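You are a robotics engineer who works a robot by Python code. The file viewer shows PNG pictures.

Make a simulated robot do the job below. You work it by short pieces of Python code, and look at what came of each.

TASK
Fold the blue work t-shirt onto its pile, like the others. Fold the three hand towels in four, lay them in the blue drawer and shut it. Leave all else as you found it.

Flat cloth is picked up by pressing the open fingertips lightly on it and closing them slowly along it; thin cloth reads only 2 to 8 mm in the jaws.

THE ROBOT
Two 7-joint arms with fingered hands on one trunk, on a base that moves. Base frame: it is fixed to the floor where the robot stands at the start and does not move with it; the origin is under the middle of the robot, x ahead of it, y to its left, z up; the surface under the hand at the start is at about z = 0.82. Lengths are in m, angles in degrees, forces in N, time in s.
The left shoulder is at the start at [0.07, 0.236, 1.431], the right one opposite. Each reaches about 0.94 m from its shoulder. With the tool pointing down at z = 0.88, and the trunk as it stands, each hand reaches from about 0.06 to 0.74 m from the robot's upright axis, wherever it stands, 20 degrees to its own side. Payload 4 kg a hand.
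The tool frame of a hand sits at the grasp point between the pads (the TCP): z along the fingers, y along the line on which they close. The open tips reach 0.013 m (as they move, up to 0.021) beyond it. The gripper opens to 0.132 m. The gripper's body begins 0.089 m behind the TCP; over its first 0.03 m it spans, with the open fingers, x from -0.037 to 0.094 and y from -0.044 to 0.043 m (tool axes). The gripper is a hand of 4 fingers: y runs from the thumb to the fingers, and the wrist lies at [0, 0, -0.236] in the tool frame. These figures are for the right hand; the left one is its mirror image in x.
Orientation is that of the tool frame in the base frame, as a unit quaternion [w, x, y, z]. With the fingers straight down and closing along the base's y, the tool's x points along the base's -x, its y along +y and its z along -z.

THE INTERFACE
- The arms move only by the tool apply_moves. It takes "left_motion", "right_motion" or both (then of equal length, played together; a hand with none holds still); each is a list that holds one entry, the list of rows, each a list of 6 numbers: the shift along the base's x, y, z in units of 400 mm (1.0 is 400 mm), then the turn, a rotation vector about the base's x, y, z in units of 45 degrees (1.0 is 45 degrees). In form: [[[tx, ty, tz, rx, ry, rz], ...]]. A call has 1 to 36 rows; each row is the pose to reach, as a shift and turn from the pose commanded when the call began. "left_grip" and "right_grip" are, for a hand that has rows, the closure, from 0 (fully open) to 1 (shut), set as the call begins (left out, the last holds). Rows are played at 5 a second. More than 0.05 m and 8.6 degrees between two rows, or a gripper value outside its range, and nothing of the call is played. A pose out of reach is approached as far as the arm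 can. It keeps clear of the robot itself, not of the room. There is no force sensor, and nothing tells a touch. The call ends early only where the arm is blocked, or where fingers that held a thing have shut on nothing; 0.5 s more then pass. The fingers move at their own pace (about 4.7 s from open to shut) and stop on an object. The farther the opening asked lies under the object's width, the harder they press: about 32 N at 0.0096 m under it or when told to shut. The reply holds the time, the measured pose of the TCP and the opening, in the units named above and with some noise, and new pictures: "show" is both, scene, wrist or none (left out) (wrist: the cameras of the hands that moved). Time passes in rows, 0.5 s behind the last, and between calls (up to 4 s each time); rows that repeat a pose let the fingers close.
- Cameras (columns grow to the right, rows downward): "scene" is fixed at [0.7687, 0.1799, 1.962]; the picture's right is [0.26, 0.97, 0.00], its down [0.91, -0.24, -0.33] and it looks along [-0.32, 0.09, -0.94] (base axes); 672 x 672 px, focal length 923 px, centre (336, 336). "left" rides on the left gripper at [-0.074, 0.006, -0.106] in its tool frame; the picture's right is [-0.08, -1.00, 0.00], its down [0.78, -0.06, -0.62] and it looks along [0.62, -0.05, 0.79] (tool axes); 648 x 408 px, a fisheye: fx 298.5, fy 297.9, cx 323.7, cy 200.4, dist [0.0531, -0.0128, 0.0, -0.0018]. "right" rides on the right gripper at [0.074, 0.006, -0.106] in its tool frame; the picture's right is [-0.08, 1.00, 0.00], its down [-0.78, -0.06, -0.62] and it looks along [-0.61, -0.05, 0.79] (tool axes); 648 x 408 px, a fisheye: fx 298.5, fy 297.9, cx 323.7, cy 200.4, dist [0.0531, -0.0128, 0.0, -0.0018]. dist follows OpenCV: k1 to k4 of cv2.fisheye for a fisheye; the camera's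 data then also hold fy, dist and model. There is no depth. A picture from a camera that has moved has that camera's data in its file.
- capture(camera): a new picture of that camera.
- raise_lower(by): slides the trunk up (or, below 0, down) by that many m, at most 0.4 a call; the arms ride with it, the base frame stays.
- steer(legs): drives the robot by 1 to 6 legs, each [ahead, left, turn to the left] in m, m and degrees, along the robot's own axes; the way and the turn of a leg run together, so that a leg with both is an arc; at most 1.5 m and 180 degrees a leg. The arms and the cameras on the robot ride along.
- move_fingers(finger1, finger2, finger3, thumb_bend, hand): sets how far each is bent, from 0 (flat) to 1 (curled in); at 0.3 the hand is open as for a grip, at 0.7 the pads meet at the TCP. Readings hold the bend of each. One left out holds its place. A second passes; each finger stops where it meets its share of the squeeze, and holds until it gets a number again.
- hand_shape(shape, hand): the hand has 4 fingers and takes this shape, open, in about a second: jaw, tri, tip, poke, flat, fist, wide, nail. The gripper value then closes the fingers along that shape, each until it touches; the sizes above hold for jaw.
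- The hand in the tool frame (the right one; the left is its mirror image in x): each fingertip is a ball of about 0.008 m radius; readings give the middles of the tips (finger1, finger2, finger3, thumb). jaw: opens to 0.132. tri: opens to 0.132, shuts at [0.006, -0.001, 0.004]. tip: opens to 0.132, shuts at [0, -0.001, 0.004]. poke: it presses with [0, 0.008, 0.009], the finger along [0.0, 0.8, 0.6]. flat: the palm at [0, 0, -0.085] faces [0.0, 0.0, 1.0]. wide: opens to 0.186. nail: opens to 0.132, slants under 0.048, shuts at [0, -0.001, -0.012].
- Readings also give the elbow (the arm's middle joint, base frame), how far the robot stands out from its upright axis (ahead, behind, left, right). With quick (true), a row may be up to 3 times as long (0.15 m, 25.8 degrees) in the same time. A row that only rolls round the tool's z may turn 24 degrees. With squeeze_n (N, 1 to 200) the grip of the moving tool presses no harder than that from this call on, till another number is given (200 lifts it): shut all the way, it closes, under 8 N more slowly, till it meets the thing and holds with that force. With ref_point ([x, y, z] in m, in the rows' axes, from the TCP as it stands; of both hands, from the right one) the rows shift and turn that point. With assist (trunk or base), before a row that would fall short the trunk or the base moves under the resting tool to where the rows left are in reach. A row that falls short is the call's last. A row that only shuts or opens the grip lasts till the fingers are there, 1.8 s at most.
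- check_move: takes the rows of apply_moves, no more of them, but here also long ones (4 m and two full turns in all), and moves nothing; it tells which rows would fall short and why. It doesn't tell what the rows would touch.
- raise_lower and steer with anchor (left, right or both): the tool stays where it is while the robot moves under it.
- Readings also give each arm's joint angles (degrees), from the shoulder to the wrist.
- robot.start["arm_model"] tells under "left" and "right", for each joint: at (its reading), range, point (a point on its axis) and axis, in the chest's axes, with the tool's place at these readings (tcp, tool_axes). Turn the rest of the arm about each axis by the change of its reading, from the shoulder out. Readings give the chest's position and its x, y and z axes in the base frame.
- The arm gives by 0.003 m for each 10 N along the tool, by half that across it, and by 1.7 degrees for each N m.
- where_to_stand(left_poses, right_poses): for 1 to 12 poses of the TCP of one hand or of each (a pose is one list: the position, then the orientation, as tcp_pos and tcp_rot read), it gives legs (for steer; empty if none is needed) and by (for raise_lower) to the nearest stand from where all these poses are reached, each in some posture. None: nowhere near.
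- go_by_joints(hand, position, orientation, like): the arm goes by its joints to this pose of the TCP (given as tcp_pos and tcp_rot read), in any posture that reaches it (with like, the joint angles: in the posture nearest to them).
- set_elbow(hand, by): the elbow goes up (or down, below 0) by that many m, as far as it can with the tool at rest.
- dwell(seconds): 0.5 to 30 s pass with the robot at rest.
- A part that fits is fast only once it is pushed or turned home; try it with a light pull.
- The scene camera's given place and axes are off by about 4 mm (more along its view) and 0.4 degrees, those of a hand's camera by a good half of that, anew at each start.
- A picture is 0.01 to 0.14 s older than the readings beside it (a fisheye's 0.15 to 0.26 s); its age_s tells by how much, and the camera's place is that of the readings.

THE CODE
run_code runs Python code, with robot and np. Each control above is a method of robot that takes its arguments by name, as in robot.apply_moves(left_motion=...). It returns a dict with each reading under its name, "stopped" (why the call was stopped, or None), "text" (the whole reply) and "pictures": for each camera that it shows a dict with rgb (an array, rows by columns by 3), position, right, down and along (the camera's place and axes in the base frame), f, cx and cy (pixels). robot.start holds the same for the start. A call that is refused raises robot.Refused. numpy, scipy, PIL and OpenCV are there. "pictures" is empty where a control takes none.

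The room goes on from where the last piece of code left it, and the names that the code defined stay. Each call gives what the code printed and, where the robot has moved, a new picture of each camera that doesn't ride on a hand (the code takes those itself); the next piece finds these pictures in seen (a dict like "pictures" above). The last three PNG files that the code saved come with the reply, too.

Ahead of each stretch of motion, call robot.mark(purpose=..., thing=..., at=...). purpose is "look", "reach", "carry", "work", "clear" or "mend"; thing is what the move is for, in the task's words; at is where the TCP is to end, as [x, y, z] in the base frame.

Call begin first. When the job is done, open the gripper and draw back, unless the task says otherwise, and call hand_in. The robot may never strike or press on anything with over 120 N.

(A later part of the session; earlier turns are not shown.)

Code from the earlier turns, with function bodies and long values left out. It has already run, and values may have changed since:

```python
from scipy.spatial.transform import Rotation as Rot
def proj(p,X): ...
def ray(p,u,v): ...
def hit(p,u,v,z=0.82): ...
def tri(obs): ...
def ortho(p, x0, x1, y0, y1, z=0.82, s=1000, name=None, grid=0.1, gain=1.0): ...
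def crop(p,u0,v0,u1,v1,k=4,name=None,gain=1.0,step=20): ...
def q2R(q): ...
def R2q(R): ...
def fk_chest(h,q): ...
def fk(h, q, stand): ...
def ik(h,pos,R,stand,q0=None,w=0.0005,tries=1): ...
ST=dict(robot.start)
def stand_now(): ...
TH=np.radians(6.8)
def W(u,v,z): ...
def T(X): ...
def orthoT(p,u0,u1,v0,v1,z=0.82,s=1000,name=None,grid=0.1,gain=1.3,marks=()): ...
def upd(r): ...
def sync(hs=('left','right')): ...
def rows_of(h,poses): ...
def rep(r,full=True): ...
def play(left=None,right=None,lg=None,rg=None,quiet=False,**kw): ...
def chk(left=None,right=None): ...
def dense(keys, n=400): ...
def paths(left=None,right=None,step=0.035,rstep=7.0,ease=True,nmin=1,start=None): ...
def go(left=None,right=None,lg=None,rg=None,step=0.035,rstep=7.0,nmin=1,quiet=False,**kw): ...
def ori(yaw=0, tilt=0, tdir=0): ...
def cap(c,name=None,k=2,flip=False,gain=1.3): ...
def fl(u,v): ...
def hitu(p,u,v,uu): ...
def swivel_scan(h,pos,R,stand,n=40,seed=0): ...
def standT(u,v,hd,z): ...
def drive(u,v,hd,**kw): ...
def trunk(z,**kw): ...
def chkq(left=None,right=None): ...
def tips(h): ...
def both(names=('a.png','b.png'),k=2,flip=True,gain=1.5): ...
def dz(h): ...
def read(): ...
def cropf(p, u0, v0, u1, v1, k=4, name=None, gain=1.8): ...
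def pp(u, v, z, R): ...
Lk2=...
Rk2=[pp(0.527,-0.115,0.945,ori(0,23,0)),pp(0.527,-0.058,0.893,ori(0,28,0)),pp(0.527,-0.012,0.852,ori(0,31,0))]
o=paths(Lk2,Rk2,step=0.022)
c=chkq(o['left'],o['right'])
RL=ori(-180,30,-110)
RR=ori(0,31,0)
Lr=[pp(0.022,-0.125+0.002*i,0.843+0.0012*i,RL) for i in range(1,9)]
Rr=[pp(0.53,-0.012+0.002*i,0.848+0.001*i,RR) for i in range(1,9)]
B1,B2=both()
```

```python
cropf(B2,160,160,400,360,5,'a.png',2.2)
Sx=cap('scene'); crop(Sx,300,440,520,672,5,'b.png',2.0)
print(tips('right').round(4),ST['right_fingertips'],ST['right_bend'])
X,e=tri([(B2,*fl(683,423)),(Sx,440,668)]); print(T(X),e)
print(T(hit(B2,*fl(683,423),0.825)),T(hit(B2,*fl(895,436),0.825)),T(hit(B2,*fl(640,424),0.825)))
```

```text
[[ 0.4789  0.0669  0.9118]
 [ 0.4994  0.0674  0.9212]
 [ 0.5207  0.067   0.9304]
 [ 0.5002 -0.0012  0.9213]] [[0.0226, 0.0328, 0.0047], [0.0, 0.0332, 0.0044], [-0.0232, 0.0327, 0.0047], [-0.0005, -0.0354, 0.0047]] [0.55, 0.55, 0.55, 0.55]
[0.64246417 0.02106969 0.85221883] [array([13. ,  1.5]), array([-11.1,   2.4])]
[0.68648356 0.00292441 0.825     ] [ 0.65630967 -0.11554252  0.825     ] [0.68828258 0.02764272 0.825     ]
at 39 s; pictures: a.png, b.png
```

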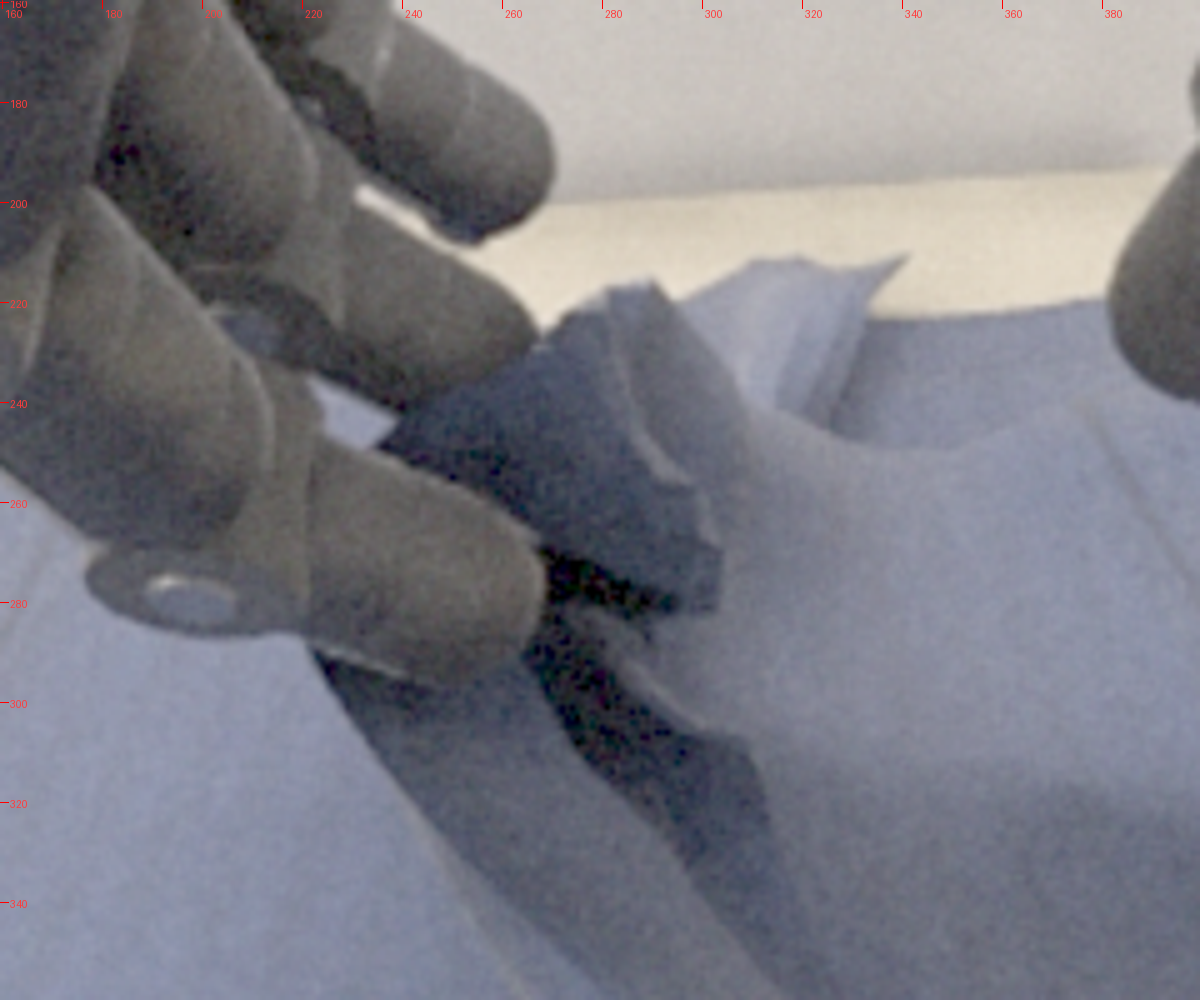

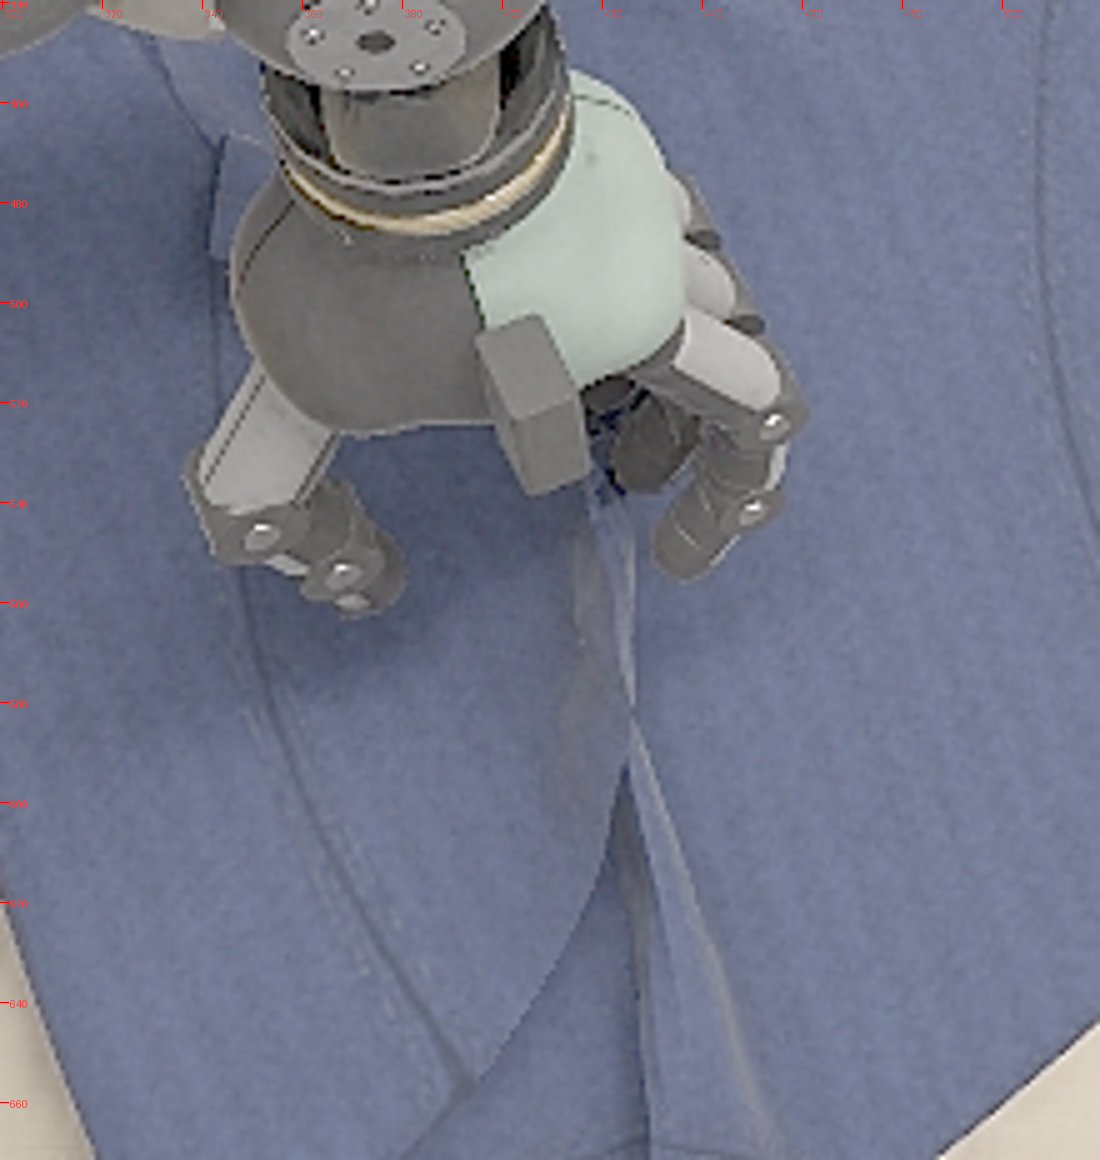

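```python
robot.mark(purpose='mend',thing='blue work t-shirt: free the sleeve from the fingers',at=[float(x) for x in W(0.50,0.04,0.88)])
go(right=[(W(0.50,0.04,0.88),ori(0,24,0))],step=0.02,quiet=True)
r=robot.move_fingers(finger1=0.76,finger2=0.42,finger3=0.42,hand='right'); upd(r); rep(r)
print(ST['right_fingertips'],ST['right_bend'])
B2=cap('right','a.png',flip=True,gain=1.7)
```

```text
t=41.0 stopped=None
 L uvz=[ 0.0806 -0.0689  0.9144] err_mm=[ 0.2 -0.1 -0.4] 0.1deg w=0.0492 q=[-11.7, 15.0, -47.6, 134.8, 38.5, -112.8, -75.9] elb=[-0.15  0.2   1.02]
 R uvz=[0.4996 0.0391 0.8815] err_mm=[-0.4 -0.9  1.5] 0.2deg w=0.0281 q=[47.6, -16.8, -48.5, 42.3, -20.2, -68.9, -21.0] elb=[ 0.16 -0.22  1.16]
 base=[0.0205, 0.0577, 6.7] chest z=1.3606 out=[0.7, 0.29, 0.39, 0.31]
[[0.0237, 0.0011, -0.0009], [0.0002, 0.0539, 0.0047], [-0.0231, 0.0532, 0.0044], [-0.0005, -0.0354, 0.0047]] [0.74, 0.42, 0.42, 0.55]
at 41 s; pictures: scene, a.png
```

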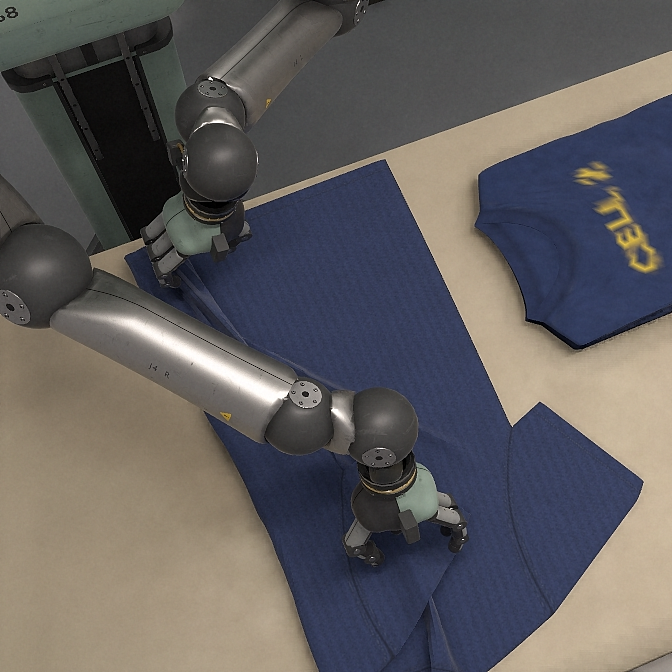

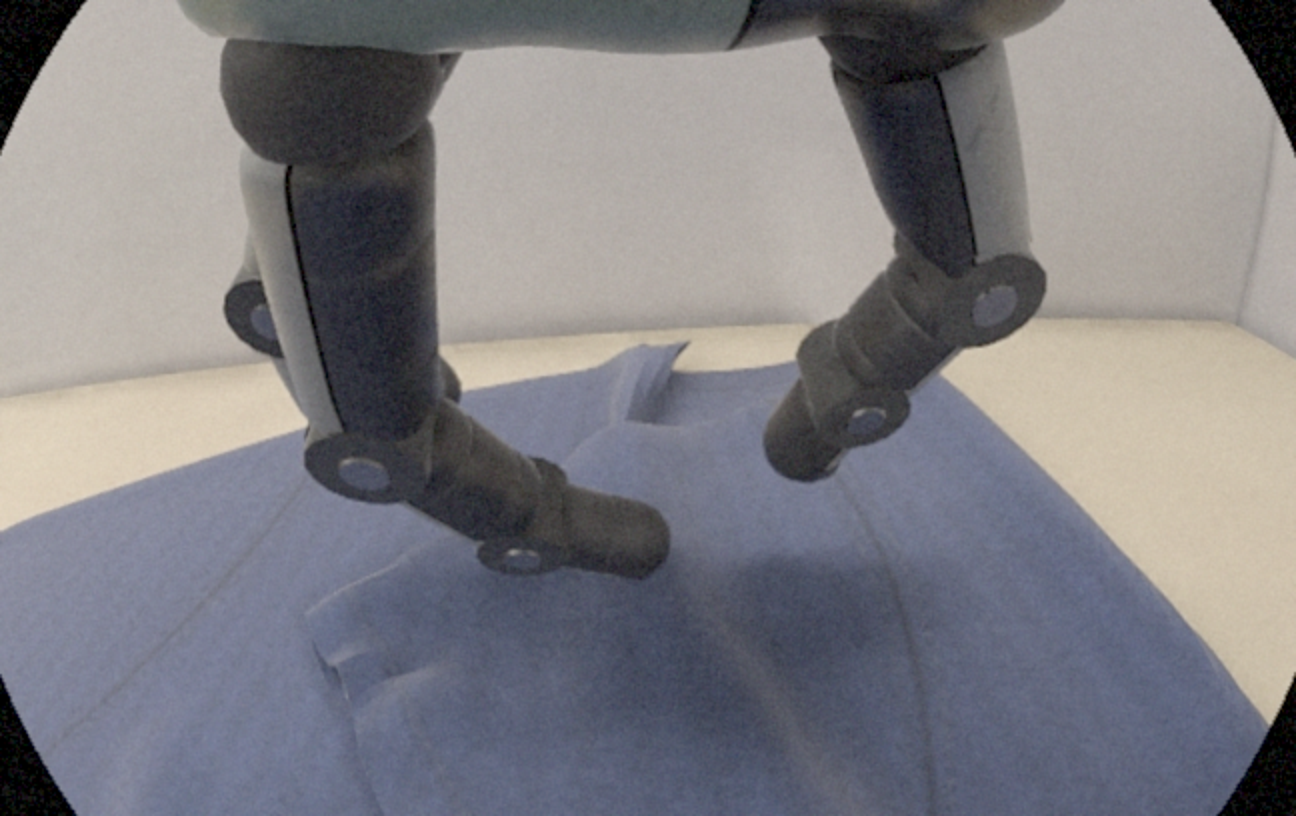

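```python
print([T(hit(B2,*fl(*a),0.835)).round(3) for a in [(650,350),(625,425),(700,610),(830,800),(925,362),(1100,530),(1260,715),(310,612)]])
orthoT(B2,0.3,0.8,-0.3,0.3,z=0.828,s=2000,name='b.png',grid=0.05,gain=1.6)
r=robot.hand_shape(shape='tip',hand='right'); upd(r); rep(r)
print(ST['right_fingertips'],ST['right_bend'])
B2=cap('right','a.png',flip=True,gain=1.7)
```

```text
[array([0.67 , 0.027, 0.835]), array([0.594, 0.042, 0.835]), array([0.495, 0.027, 0.835]), array([0.439, 0.009, 0.835]), array([ 0.64 , -0.11 ,  0.835]), array([ 0.503, -0.109,  0.835]), array([ 0.422, -0.11 ,  0.835]), array([0.498, 0.133, 0.835])]
t=42.2 stopped=None
 L uvz=[ 0.0806 -0.0689  0.9144] err_mm=[ 0.2 -0.1 -0.4] 0.1deg w=0.0492 q=[-11.7, 15.0, -47.6, 134.8, 38.5, -112.8, -75.9] elb=[-0.15  0.2   1.02]
 R uvz=[0.4997 0.0392 0.8816] err_mm=[-0.3 -0.8  1.6] 0.2deg w=0.1313 q=[47.6, -16.8, -48.5, 42.3, -20.2, -68.9, -21.0] elb=[ 0.16 -0.22  1.16]
 base=[0.0205, 0.0577, 6.7] chest z=1.3606 out=[0.7, 0.29, 0.39, 0.31]
[[0.0227, 0.096, -0.0071], [0.0001, 0.0739, 0.005], [-0.0229, 0.0984, -0.0092], [-0.0001, -0.0726, 0.0047]] [0.08, 0.3, 0.06, 0.32]
at 42 s; pictures: scene, b.png, a.png
```

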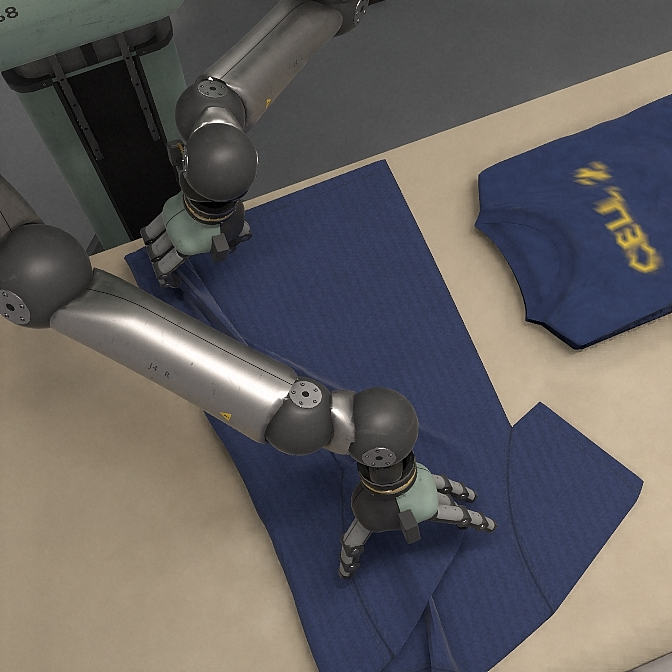

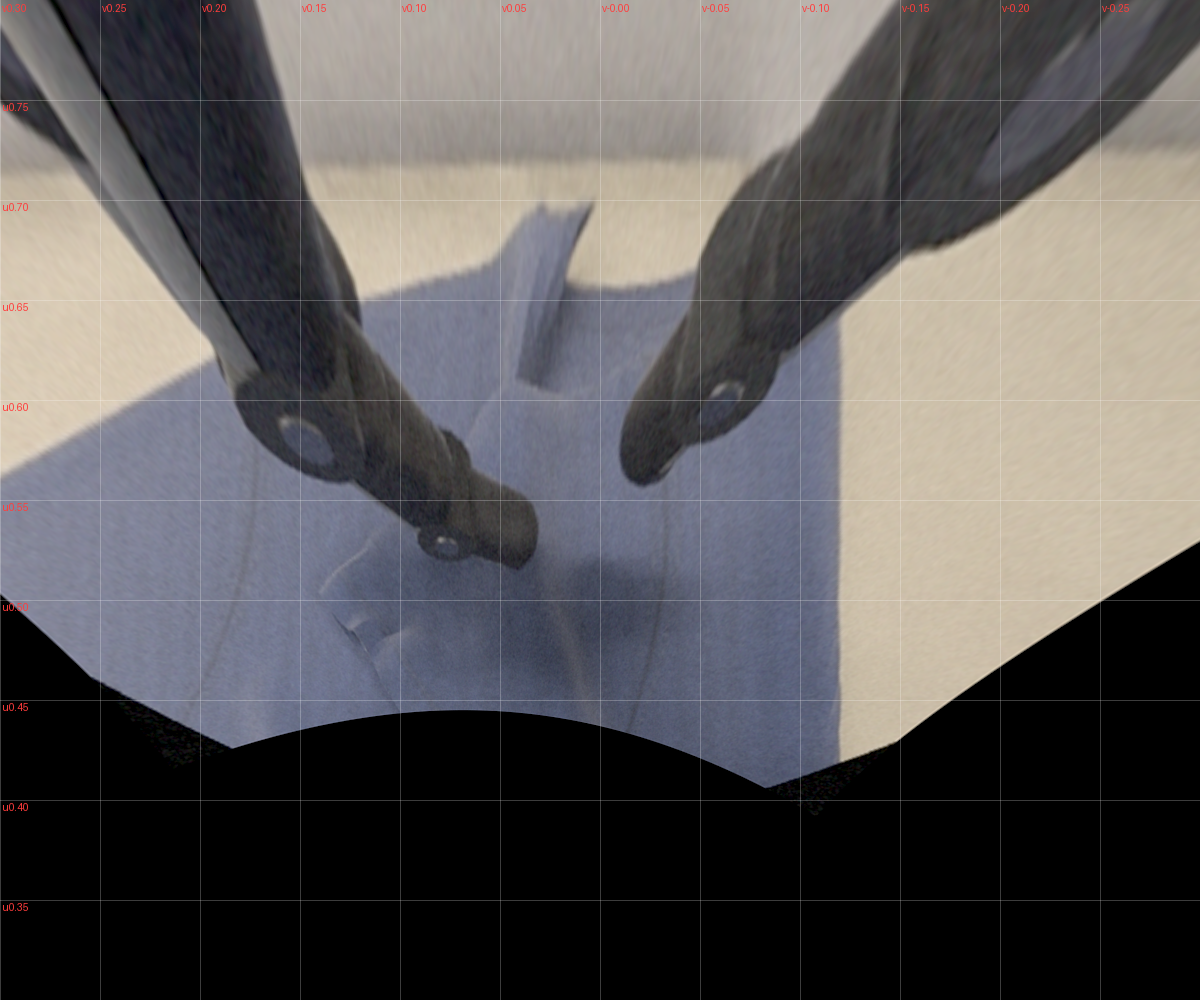

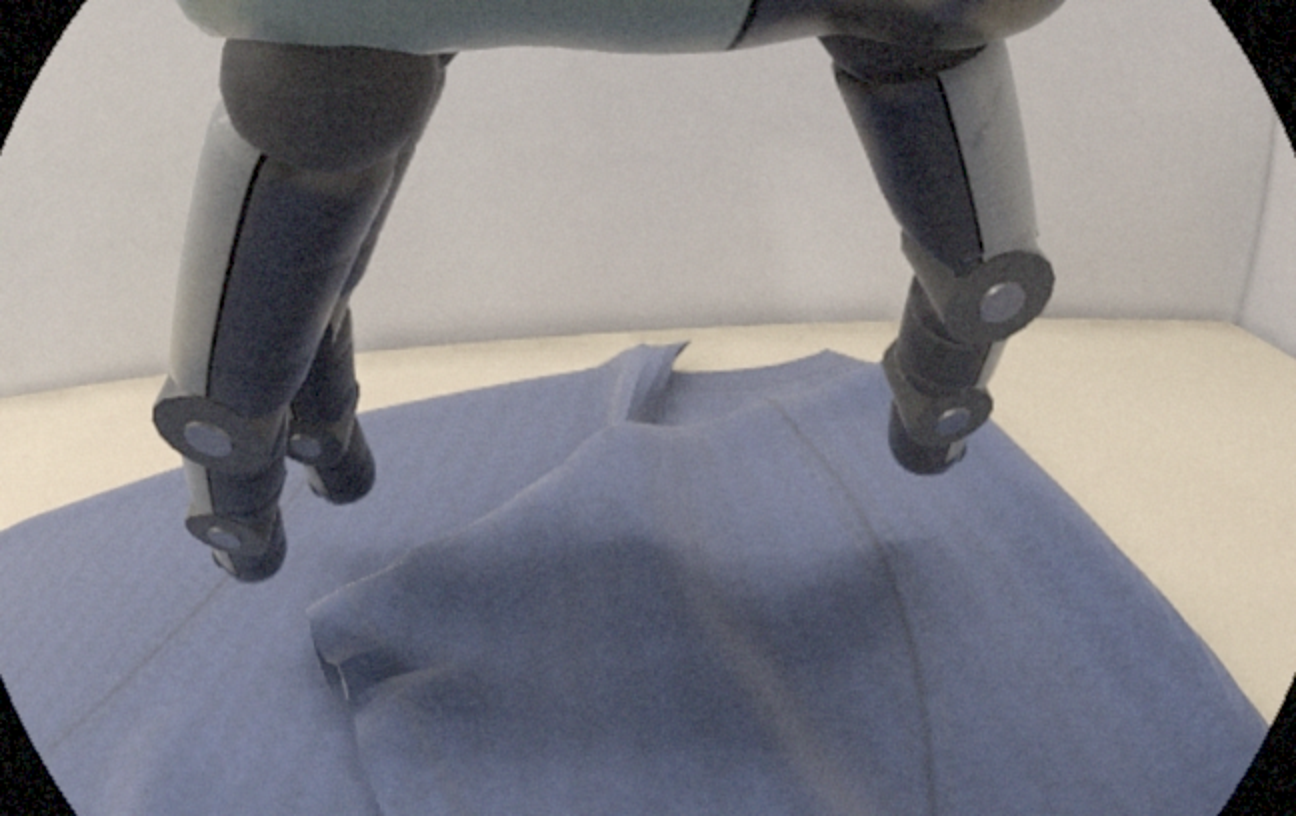

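```python
def tp(u,v,z,R,off): return (W(u,v,z)-R.apply(off),R)
th=[0,-0.0755,0.0045]
RR=ori(0,30,24)
k=[tp(0.54,-0.08,0.862,RR,th),tp(0.55,-0.092,0.845,RR,th),tp(0.55,-0.094,0.835,RR,th)]
k2=[tp(0.553,-0.156,0.835,RR,th)]
print(chkq(right=paths(right=k+k2)['right']))
robot.mark(purpose='mend',thing='blue work t-shirt: smooth out the pleat',at=[float(x) for x in k2[0][0]])
go(right=k,step=0.015); print(tips('right').round(3))
if dz('right')>2.0:
    go(right=k2,step=0.01)
B2=cap('right','a.png',flip=True,gain=1.7)
```

```text
every row is in reach
t=44.3 stopped=None
 L uvz=[ 0.0804 -0.0693  0.9145] err_mm=[-0.1 -0.5 -0.3] 0.1deg w=0.0492 q=[-11.7, 15.0, -47.6, 134.8, 38.5, -112.8, -75.9] elb=[-0.15  0.2   1.02]
 R uvz=[ 0.544  -0.0221  0.8554] err_mm=[-0.2 -1.   1.1] 0.3deg w=0.132 q=[43.4, -6.3, -41.5, 47.6, -24.1, -53.1, -24.6] elb=[ 0.15 -0.28  1.13]
 base=[0.0205, 0.0577, 6.7] chest z=1.3606 out=[0.73, 0.29, 0.39, 0.3]
[[ 0.514  0.077  0.875]
 [ 0.543  0.051  0.866]
 [ 0.554  0.075  0.896]
 [ 0.55  -0.095  0.837]]
at 44 s; pictures: scene, a.png
```

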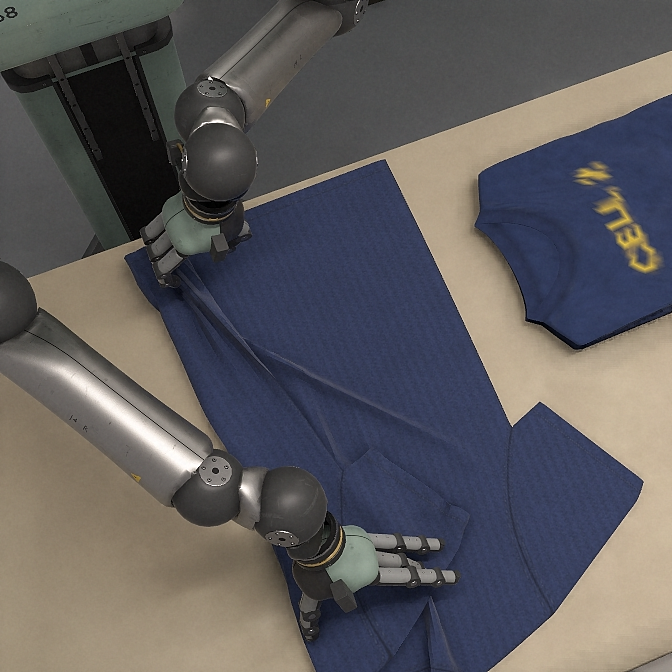

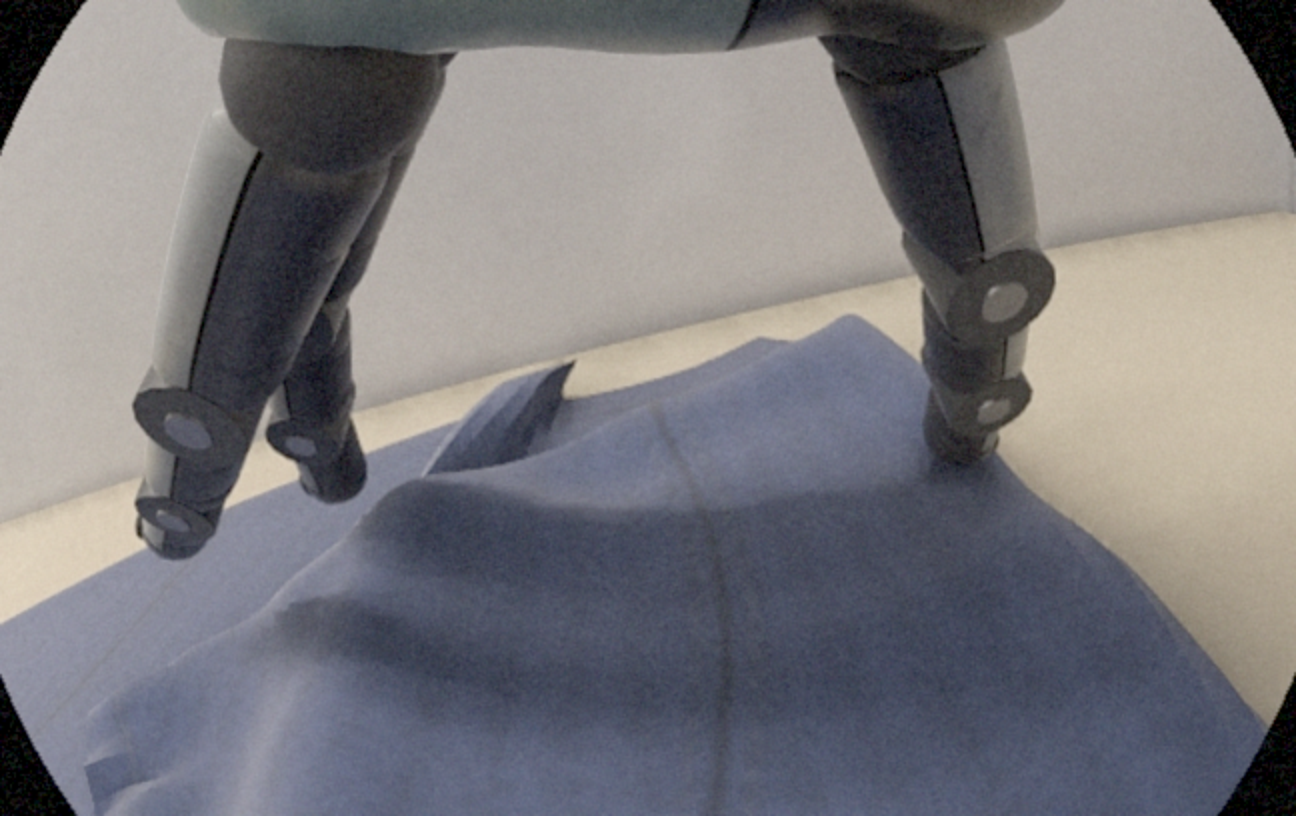

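```python
go(right=[tp(0.55,-0.094,0.8315,RR,th)],quiet=True); print(dz('right'),tips('right')[3])
go(right=[tp(0.553,-0.156,0.8315,RR,th)],step=0.01)
B2=cap('right','a.png',flip=True,gain=1.7)
orthoT(cap('scene'),-0.1,0.8,-0.5,0.5,name='c.png',s=1200)
```

```text
3.848577406858622 [ 0.54952136 -0.09463029  0.83602712]
t=46.8 stopped=None
 L uvz=[ 0.0804 -0.0693  0.9145] err_mm=[-0.1 -0.5 -0.3] 0.1deg w=0.0492 q=[-11.7, 15.0, -47.6, 134.7, 38.6, -112.8, -75.9] elb=[-0.15  0.2   1.02]
 R uvz=[ 0.547  -0.0827  0.8538] err_mm=[-0.2  0.3  3. ] 0.3deg w=0.131 q=[40.2, 0.7, -37.6, 55.3, -29.6, -53.5, -24.2] elb=[ 0.15 -0.32  1.11]
 base=[0.0205, 0.0577, 6.7] chest z=1.3606 out=[0.74, 0.29, 0.39, 0.3]
at 47 s; pictures: scene, a.png, c.png
```

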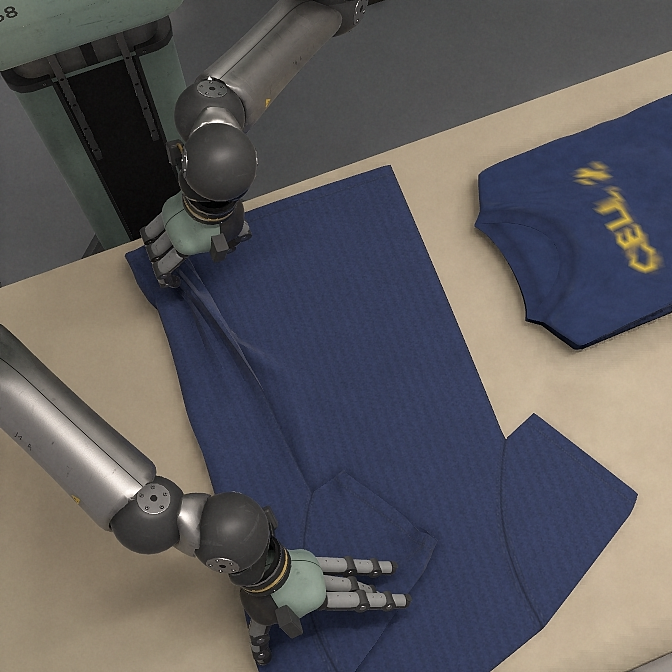

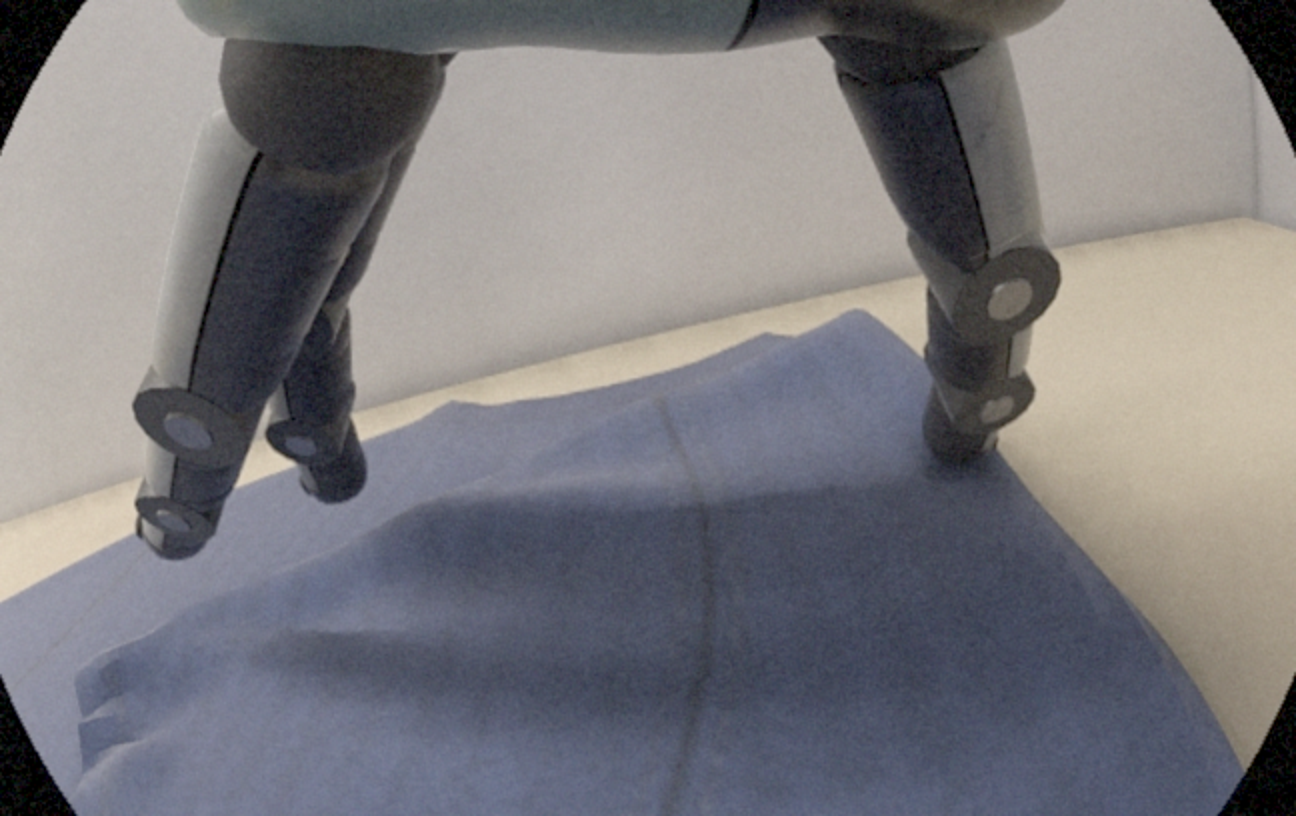

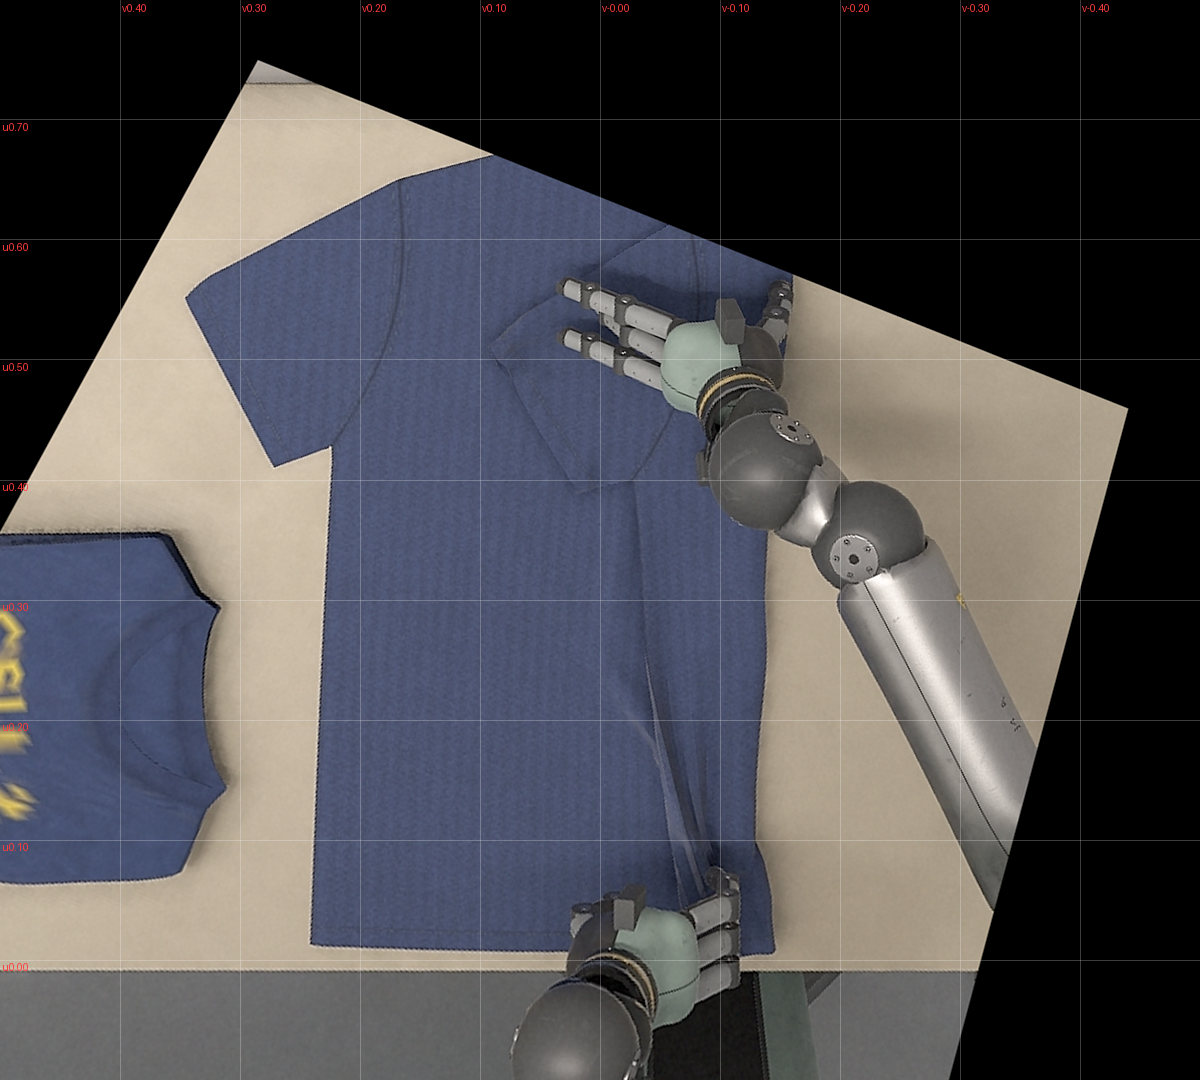

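```python
robot.mark(purpose='reach',thing='blue work t-shirt, left sleeve and hem corner',at=[float(x) for x in W(0.545,0.29,0.835)])
Rk=[(W(0.54,-0.085,0.885),ori(0,27,24)),(W(0.40,-0.12,0.915),ori(0,18,20)),(W(0.24,-0.14,0.915),ori(0,10,10))]
Lk=[(W(0.14,-0.01,0.92),ori(-180,10,-80)),(W(0.25,0.07,0.925),ori(-180,8,0)),(W(0.36,0.12,0.92),ori(-180,10,0))]
o=paths(Lk,Rk,step=0.04); c=chkq(o['left'],o['right']); print(c)
if 'every' in c:
    go(Lk,Rk,step=0.04,quiet=True)
    r=robot.hand_shape(shape='tip',hand='left'); upd(r)
    drive(-0.165,0.085,0)
    Lk=[(W(0.48,0.30,0.90),ori(-180,8,0)),(W(0.543,0.293,0.868),ori(-180,8,0))]
    Rk=[(W(0.12,0.15,0.895),ori(0,4,60)),(W(0.03,0.20,0.865),ori(0))]
    o=paths(Lk+[(W(0.543,0.293,0.83),ori(-180,8,0))],Rk+[(W(0.03,0.20,0.83),ori(0))],step=0.03); print(chkq(o['left'],o['right']))
    orthoT(cap('scene'),-0.1,0.8,-0.5,0.5,name='c.png',s=1200)
```

```text
every row is in reach
t=54.9 stopped=None
 L uvz=[0.3607 0.3119 0.9197] err_mm=[0. 0. 0.] 0.0deg w=0.1313 q=[11.4, 11.2, -17.8, 107.2, 36.7, -108.5, -107.5] elb=[-0.    0.38  1.03]
 R uvz=[0.2402 0.0497 0.9163] err_mm=[0. 0. 0.] 0.0deg w=0.132 q=[85.9, 16.7, -112.1, 116.3, -70.3, -23.9, 97.8] elb=[ 0.24 -0.22  1.32]
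 base=[-0.0067, 0.248, 7.3] chest z=1.3609 out=[0.56, 0.29, 0.36, 0.38]
 leg [0.001 0.189 0.1  ] stand uv [-0.171  0.088  0.   ] 0.5
every row is in reach
at 55 s; pictures: scene, c.png
```

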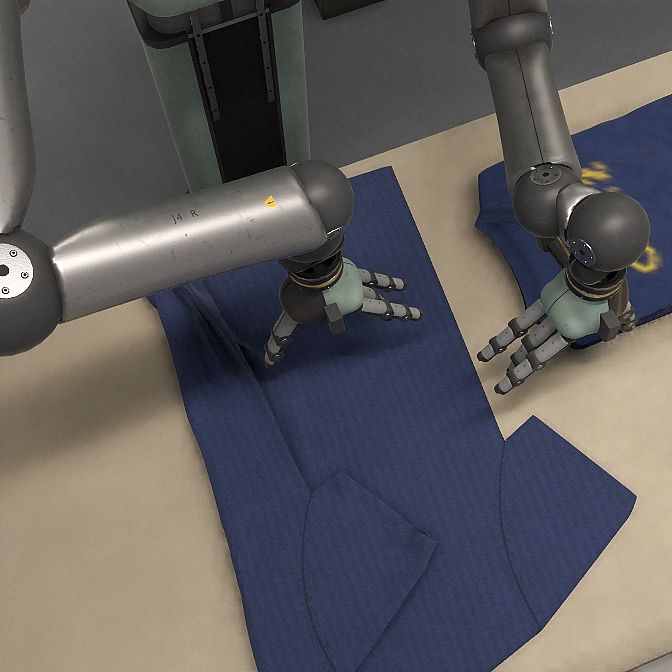

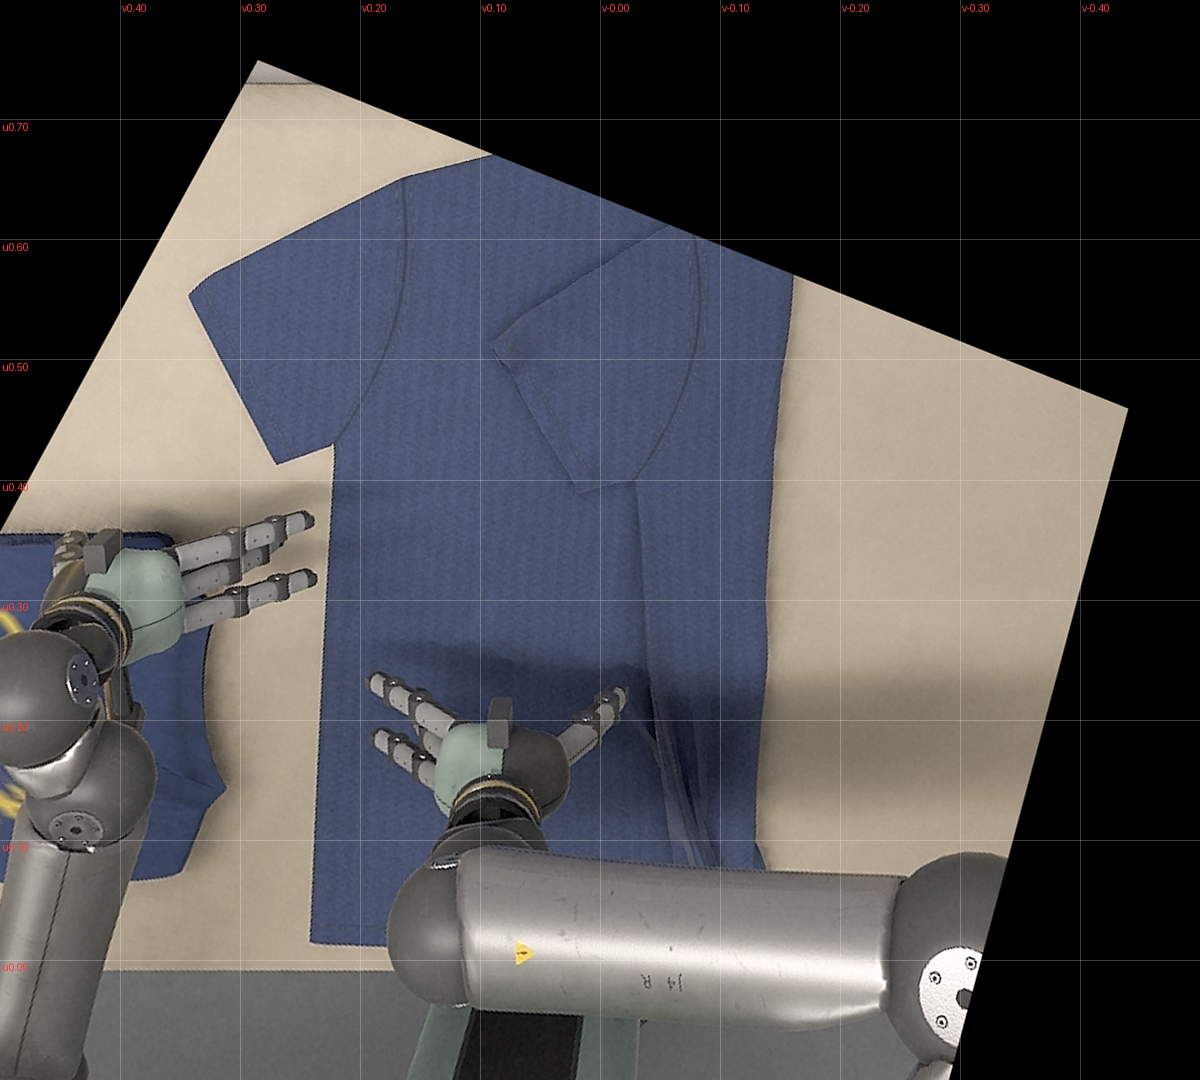

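```python
Lk=[(W(0.48,0.30,0.90),ori(-180,8,0)),(W(0.545,0.293,0.862),ori(-180,8,0))]
Rk=[(W(0.12,0.15,0.895),ori(0,4,60)),(W(0.025,0.198,0.862),ori(0))]
go(Lk,Rk,lg=0.72,rg=0.72,step=0.02,nmin=17)
B1=cap('left');B2=cap('right')
print(ST['left_fingertips'],ST['right_fingertips'])
print(tips('left').round(4),tips('right').round(4))
orthoT(B2,-0.05,0.2,0.05,0.35,s=3000,z=0.823,name='b.png',grid=0.05,marks=tips('right'),gain=1.6)
orthoT(B1,0.45,0.7,0.15,0.45,s=3000,z=0.823,name='a.png',grid=0.05,marks=tips('left'),gain=1.6)
```

```text
t=59.6 stopped=None
 L uvz=[0.545  0.2921 0.8621] err_mm=[ 0.  -0.9  0.1] 0.3deg w=0.037 q=[39.9, -1.2, -3.1, 52.4, -3.9, -84.2, -83.1] elb=[0.15 0.31 1.12]
 R uvz=[0.0253 0.1971 0.8615] err_mm=[ 0.3 -0.9 -0.5] 0.3deg w=0.0376 q=[73.9, -20.2, -117.5, 106.3, -73.3, -21.0, 127.4] elb=[ 0.2  -0.    1.26]
 base=[-0.0067, 0.2479, 7.2] chest z=1.3614 out=[0.74, 0.29, 0.3, 0.31]
[[-0.0235, 0.0987, -0.0097], [0.0002, 0.0254, 0.0046], [0.0233, 0.1031, -0.0134], [0.0, -0.0281, 0.0036]] [[0.0233, 0.1008, -0.0105], [-0.0003, 0.0261, 0.0055], [-0.0229, 0.0991, -0.0092], [-0.0002, -0.0279, 0.0029]]
[[0.5202 0.1935 0.868 ]
 [0.5458 0.2667 0.8575]
 [0.566  0.1889 0.8782]
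 [0.5456 0.3202 0.8586]] [[0.0022 0.2979 0.8721]
 [0.0257 0.2232 0.856 ]
 [0.0484 0.2961 0.871 ]
 [0.0255 0.1692 0.8586]]
at 60 s; pictures: scene, b.png, a.png
```

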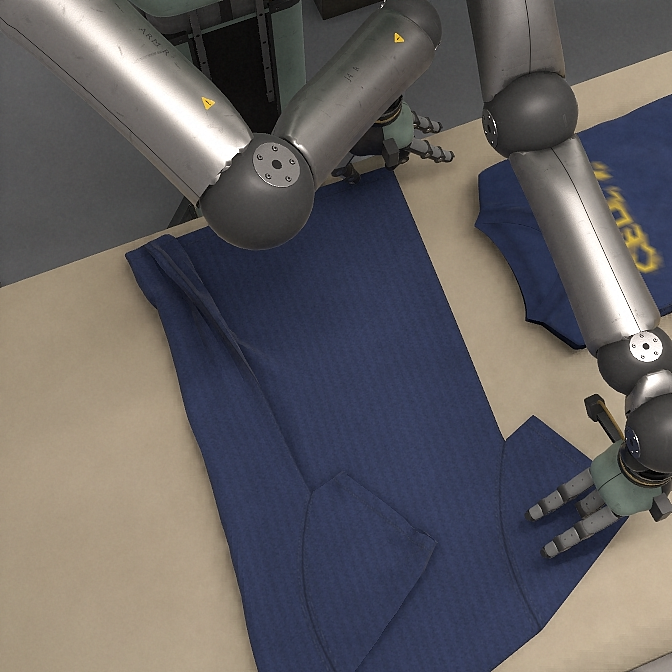

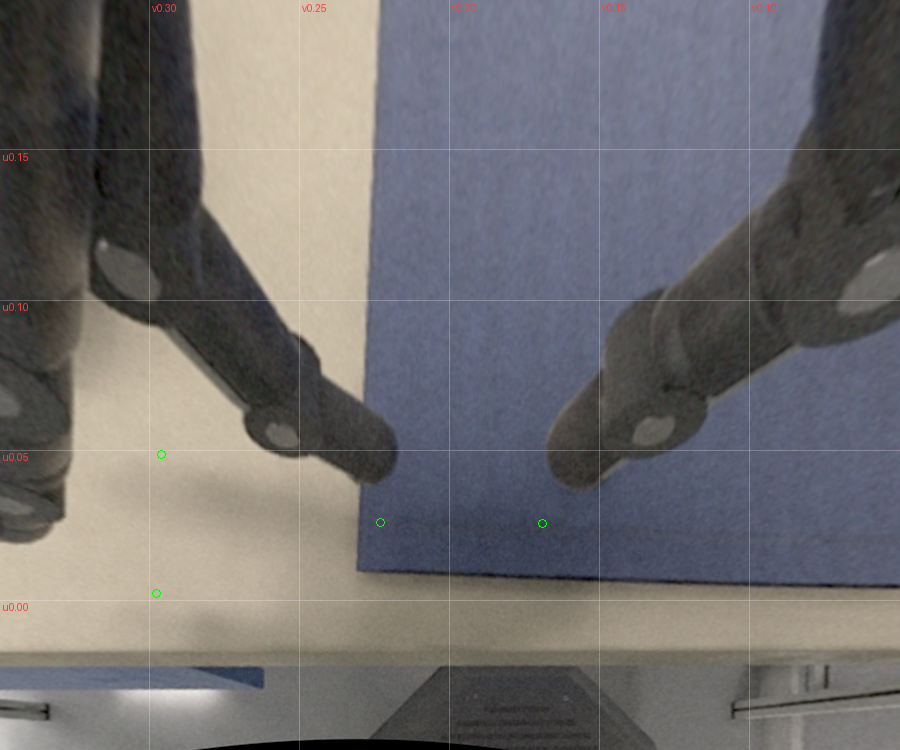

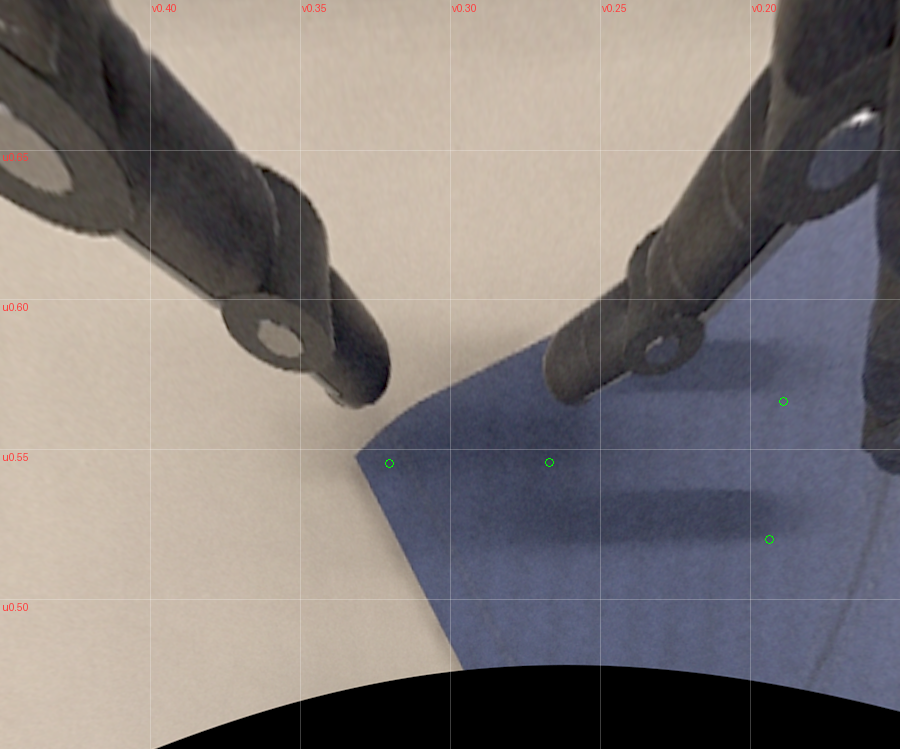

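```python
def lean(R,deg,tdir):
    a=TH+np.radians(tdir); return Rot.from_rotvec(np.array([np.sin(a),-np.cos(a),0])*np.radians(deg))*R
RL=lean(ori(-180,8,0),1,-90); RR=ori(0,2.2,90)
Lg=(0.545,0.294); Rg=(0.024,0.198)
go([pp(*Lg,0.840,RL),pp(*Lg,0.830,RL)],[pp(*Rg,0.840,RR),pp(*Rg,0.8285,RR)],step=0.01)
print(tips('left').round(4),tips('right').round(4))
```

```text
t=60.8 stopped=None
 L uvz=[0.5447 0.293  0.8355] err_mm=[ 0.4 -1.1  0.5] 0.2deg w=0.037 q=[40.4, -1.2, -1.9, 47.4, -4.5, -79.4, -83.4] elb=[0.15 0.31 1.12]
 R uvz=[0.0239 0.1972 0.8351] err_mm=[-0.1 -0.7  1.6] 0.3deg w=0.038 q=[71.1, -18.7, -120.7, 104.2, -68.9, -24.4, 123.3] elb=[ 0.2  -0.01  1.24]
 base=[-0.0067, 0.2479, 7.2] chest z=1.3615 out=[0.74, 0.29, 0.3, 0.31]
[[0.5201 0.1943 0.8432]
 [0.5456 0.2675 0.8313]
 [0.566  0.1901 0.8535]
 [0.5452 0.321  0.8315]] [[7.000e-04 2.976e-01 8.490e-01]
 [2.420e-02 2.234e-01 8.305e-01]
 [4.650e-02 2.950e-01 8.478e-01]
 [2.410e-02 1.694e-01 8.313e-01]]
at 61 s; pictures: scene
```

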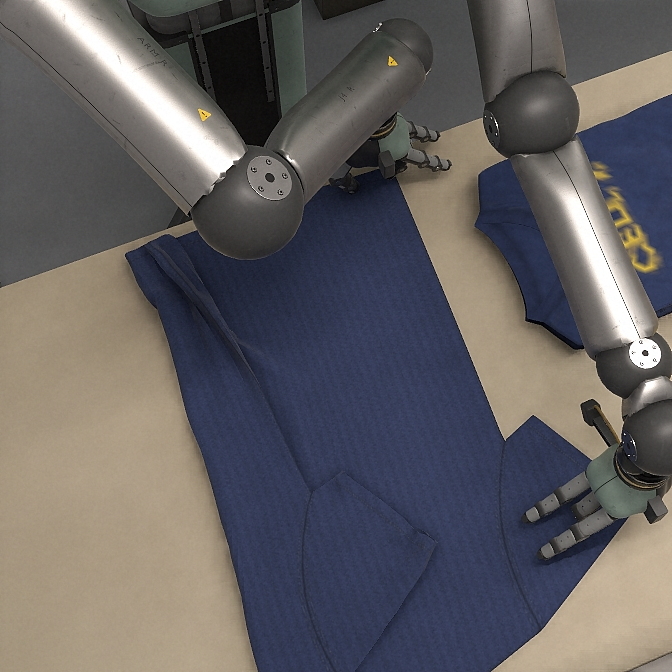

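```python
go([pp(*Lg,0.8275,RL)],quiet=True); print(dz('left'))
robot.mark(purpose='work',thing='blue work t-shirt: pinch the left side',at=[float(x) for x in W(0.545,0.277,0.833)])
n=8
Lr=[pp(Lg[0],Lg[1]-0.017*min(1,(i+1)/6),0.8275,RL) for i in range(n)]
Rr=[pp(Rg[0],Rg[1]-0.017*min(1,(i+1)/6),0.8285,RR) for i in range(n)]
play(Lr,Rr,lg=1,rg=1,squeeze_n=10)
print(ST['left_fingertips'],ST['right_fingertips'])
B1=cap('left');B2=cap('right')
cropf(B1,200,120,480,340,3,'a.png',2.0); cropf(B2,200,120,480,340,3,'b.png',2.0)
```

```text
2.4494137694087703
t=63.5 stopped=None
 L uvz=[0.5452 0.2764 0.8365] err_mm=[ 0.9 -0.7  4. ] 0.4deg w=0.0 q=[40.7, -2.2, -3.4, 46.8, -3.8, -79.1, -82.2] elb=[0.15 0.31 1.12]
 R uvz=[0.0233 0.18   0.8365] err_mm=[-0.7 -0.8  3. ] 0.2deg w=0.0 q=[71.5, -16.3, -121.3, 107.6, -68.5, -26.1, 123.8] elb=[ 0.21 -0.02  1.24]
 base=[-0.0067, 0.2479, 7.2] chest z=1.3614 out=[0.74, 0.29, 0.3, 0.31]
[[-0.0235, 0.0987, -0.0097], [-0.001, 0.0085, 0.0068], [0.0233, 0.1031, -0.0134], [-0.0002, -0.0099, 0.0048]] [[0.0224, 0.0999, -0.0096], [-0.0005, 0.008, 0.0071], [-0.0231, 0.0976, -0.0077], [-0.0004, -0.0105, 0.0037]]
at 63 s; pictures: scene, a.png, b.png
```

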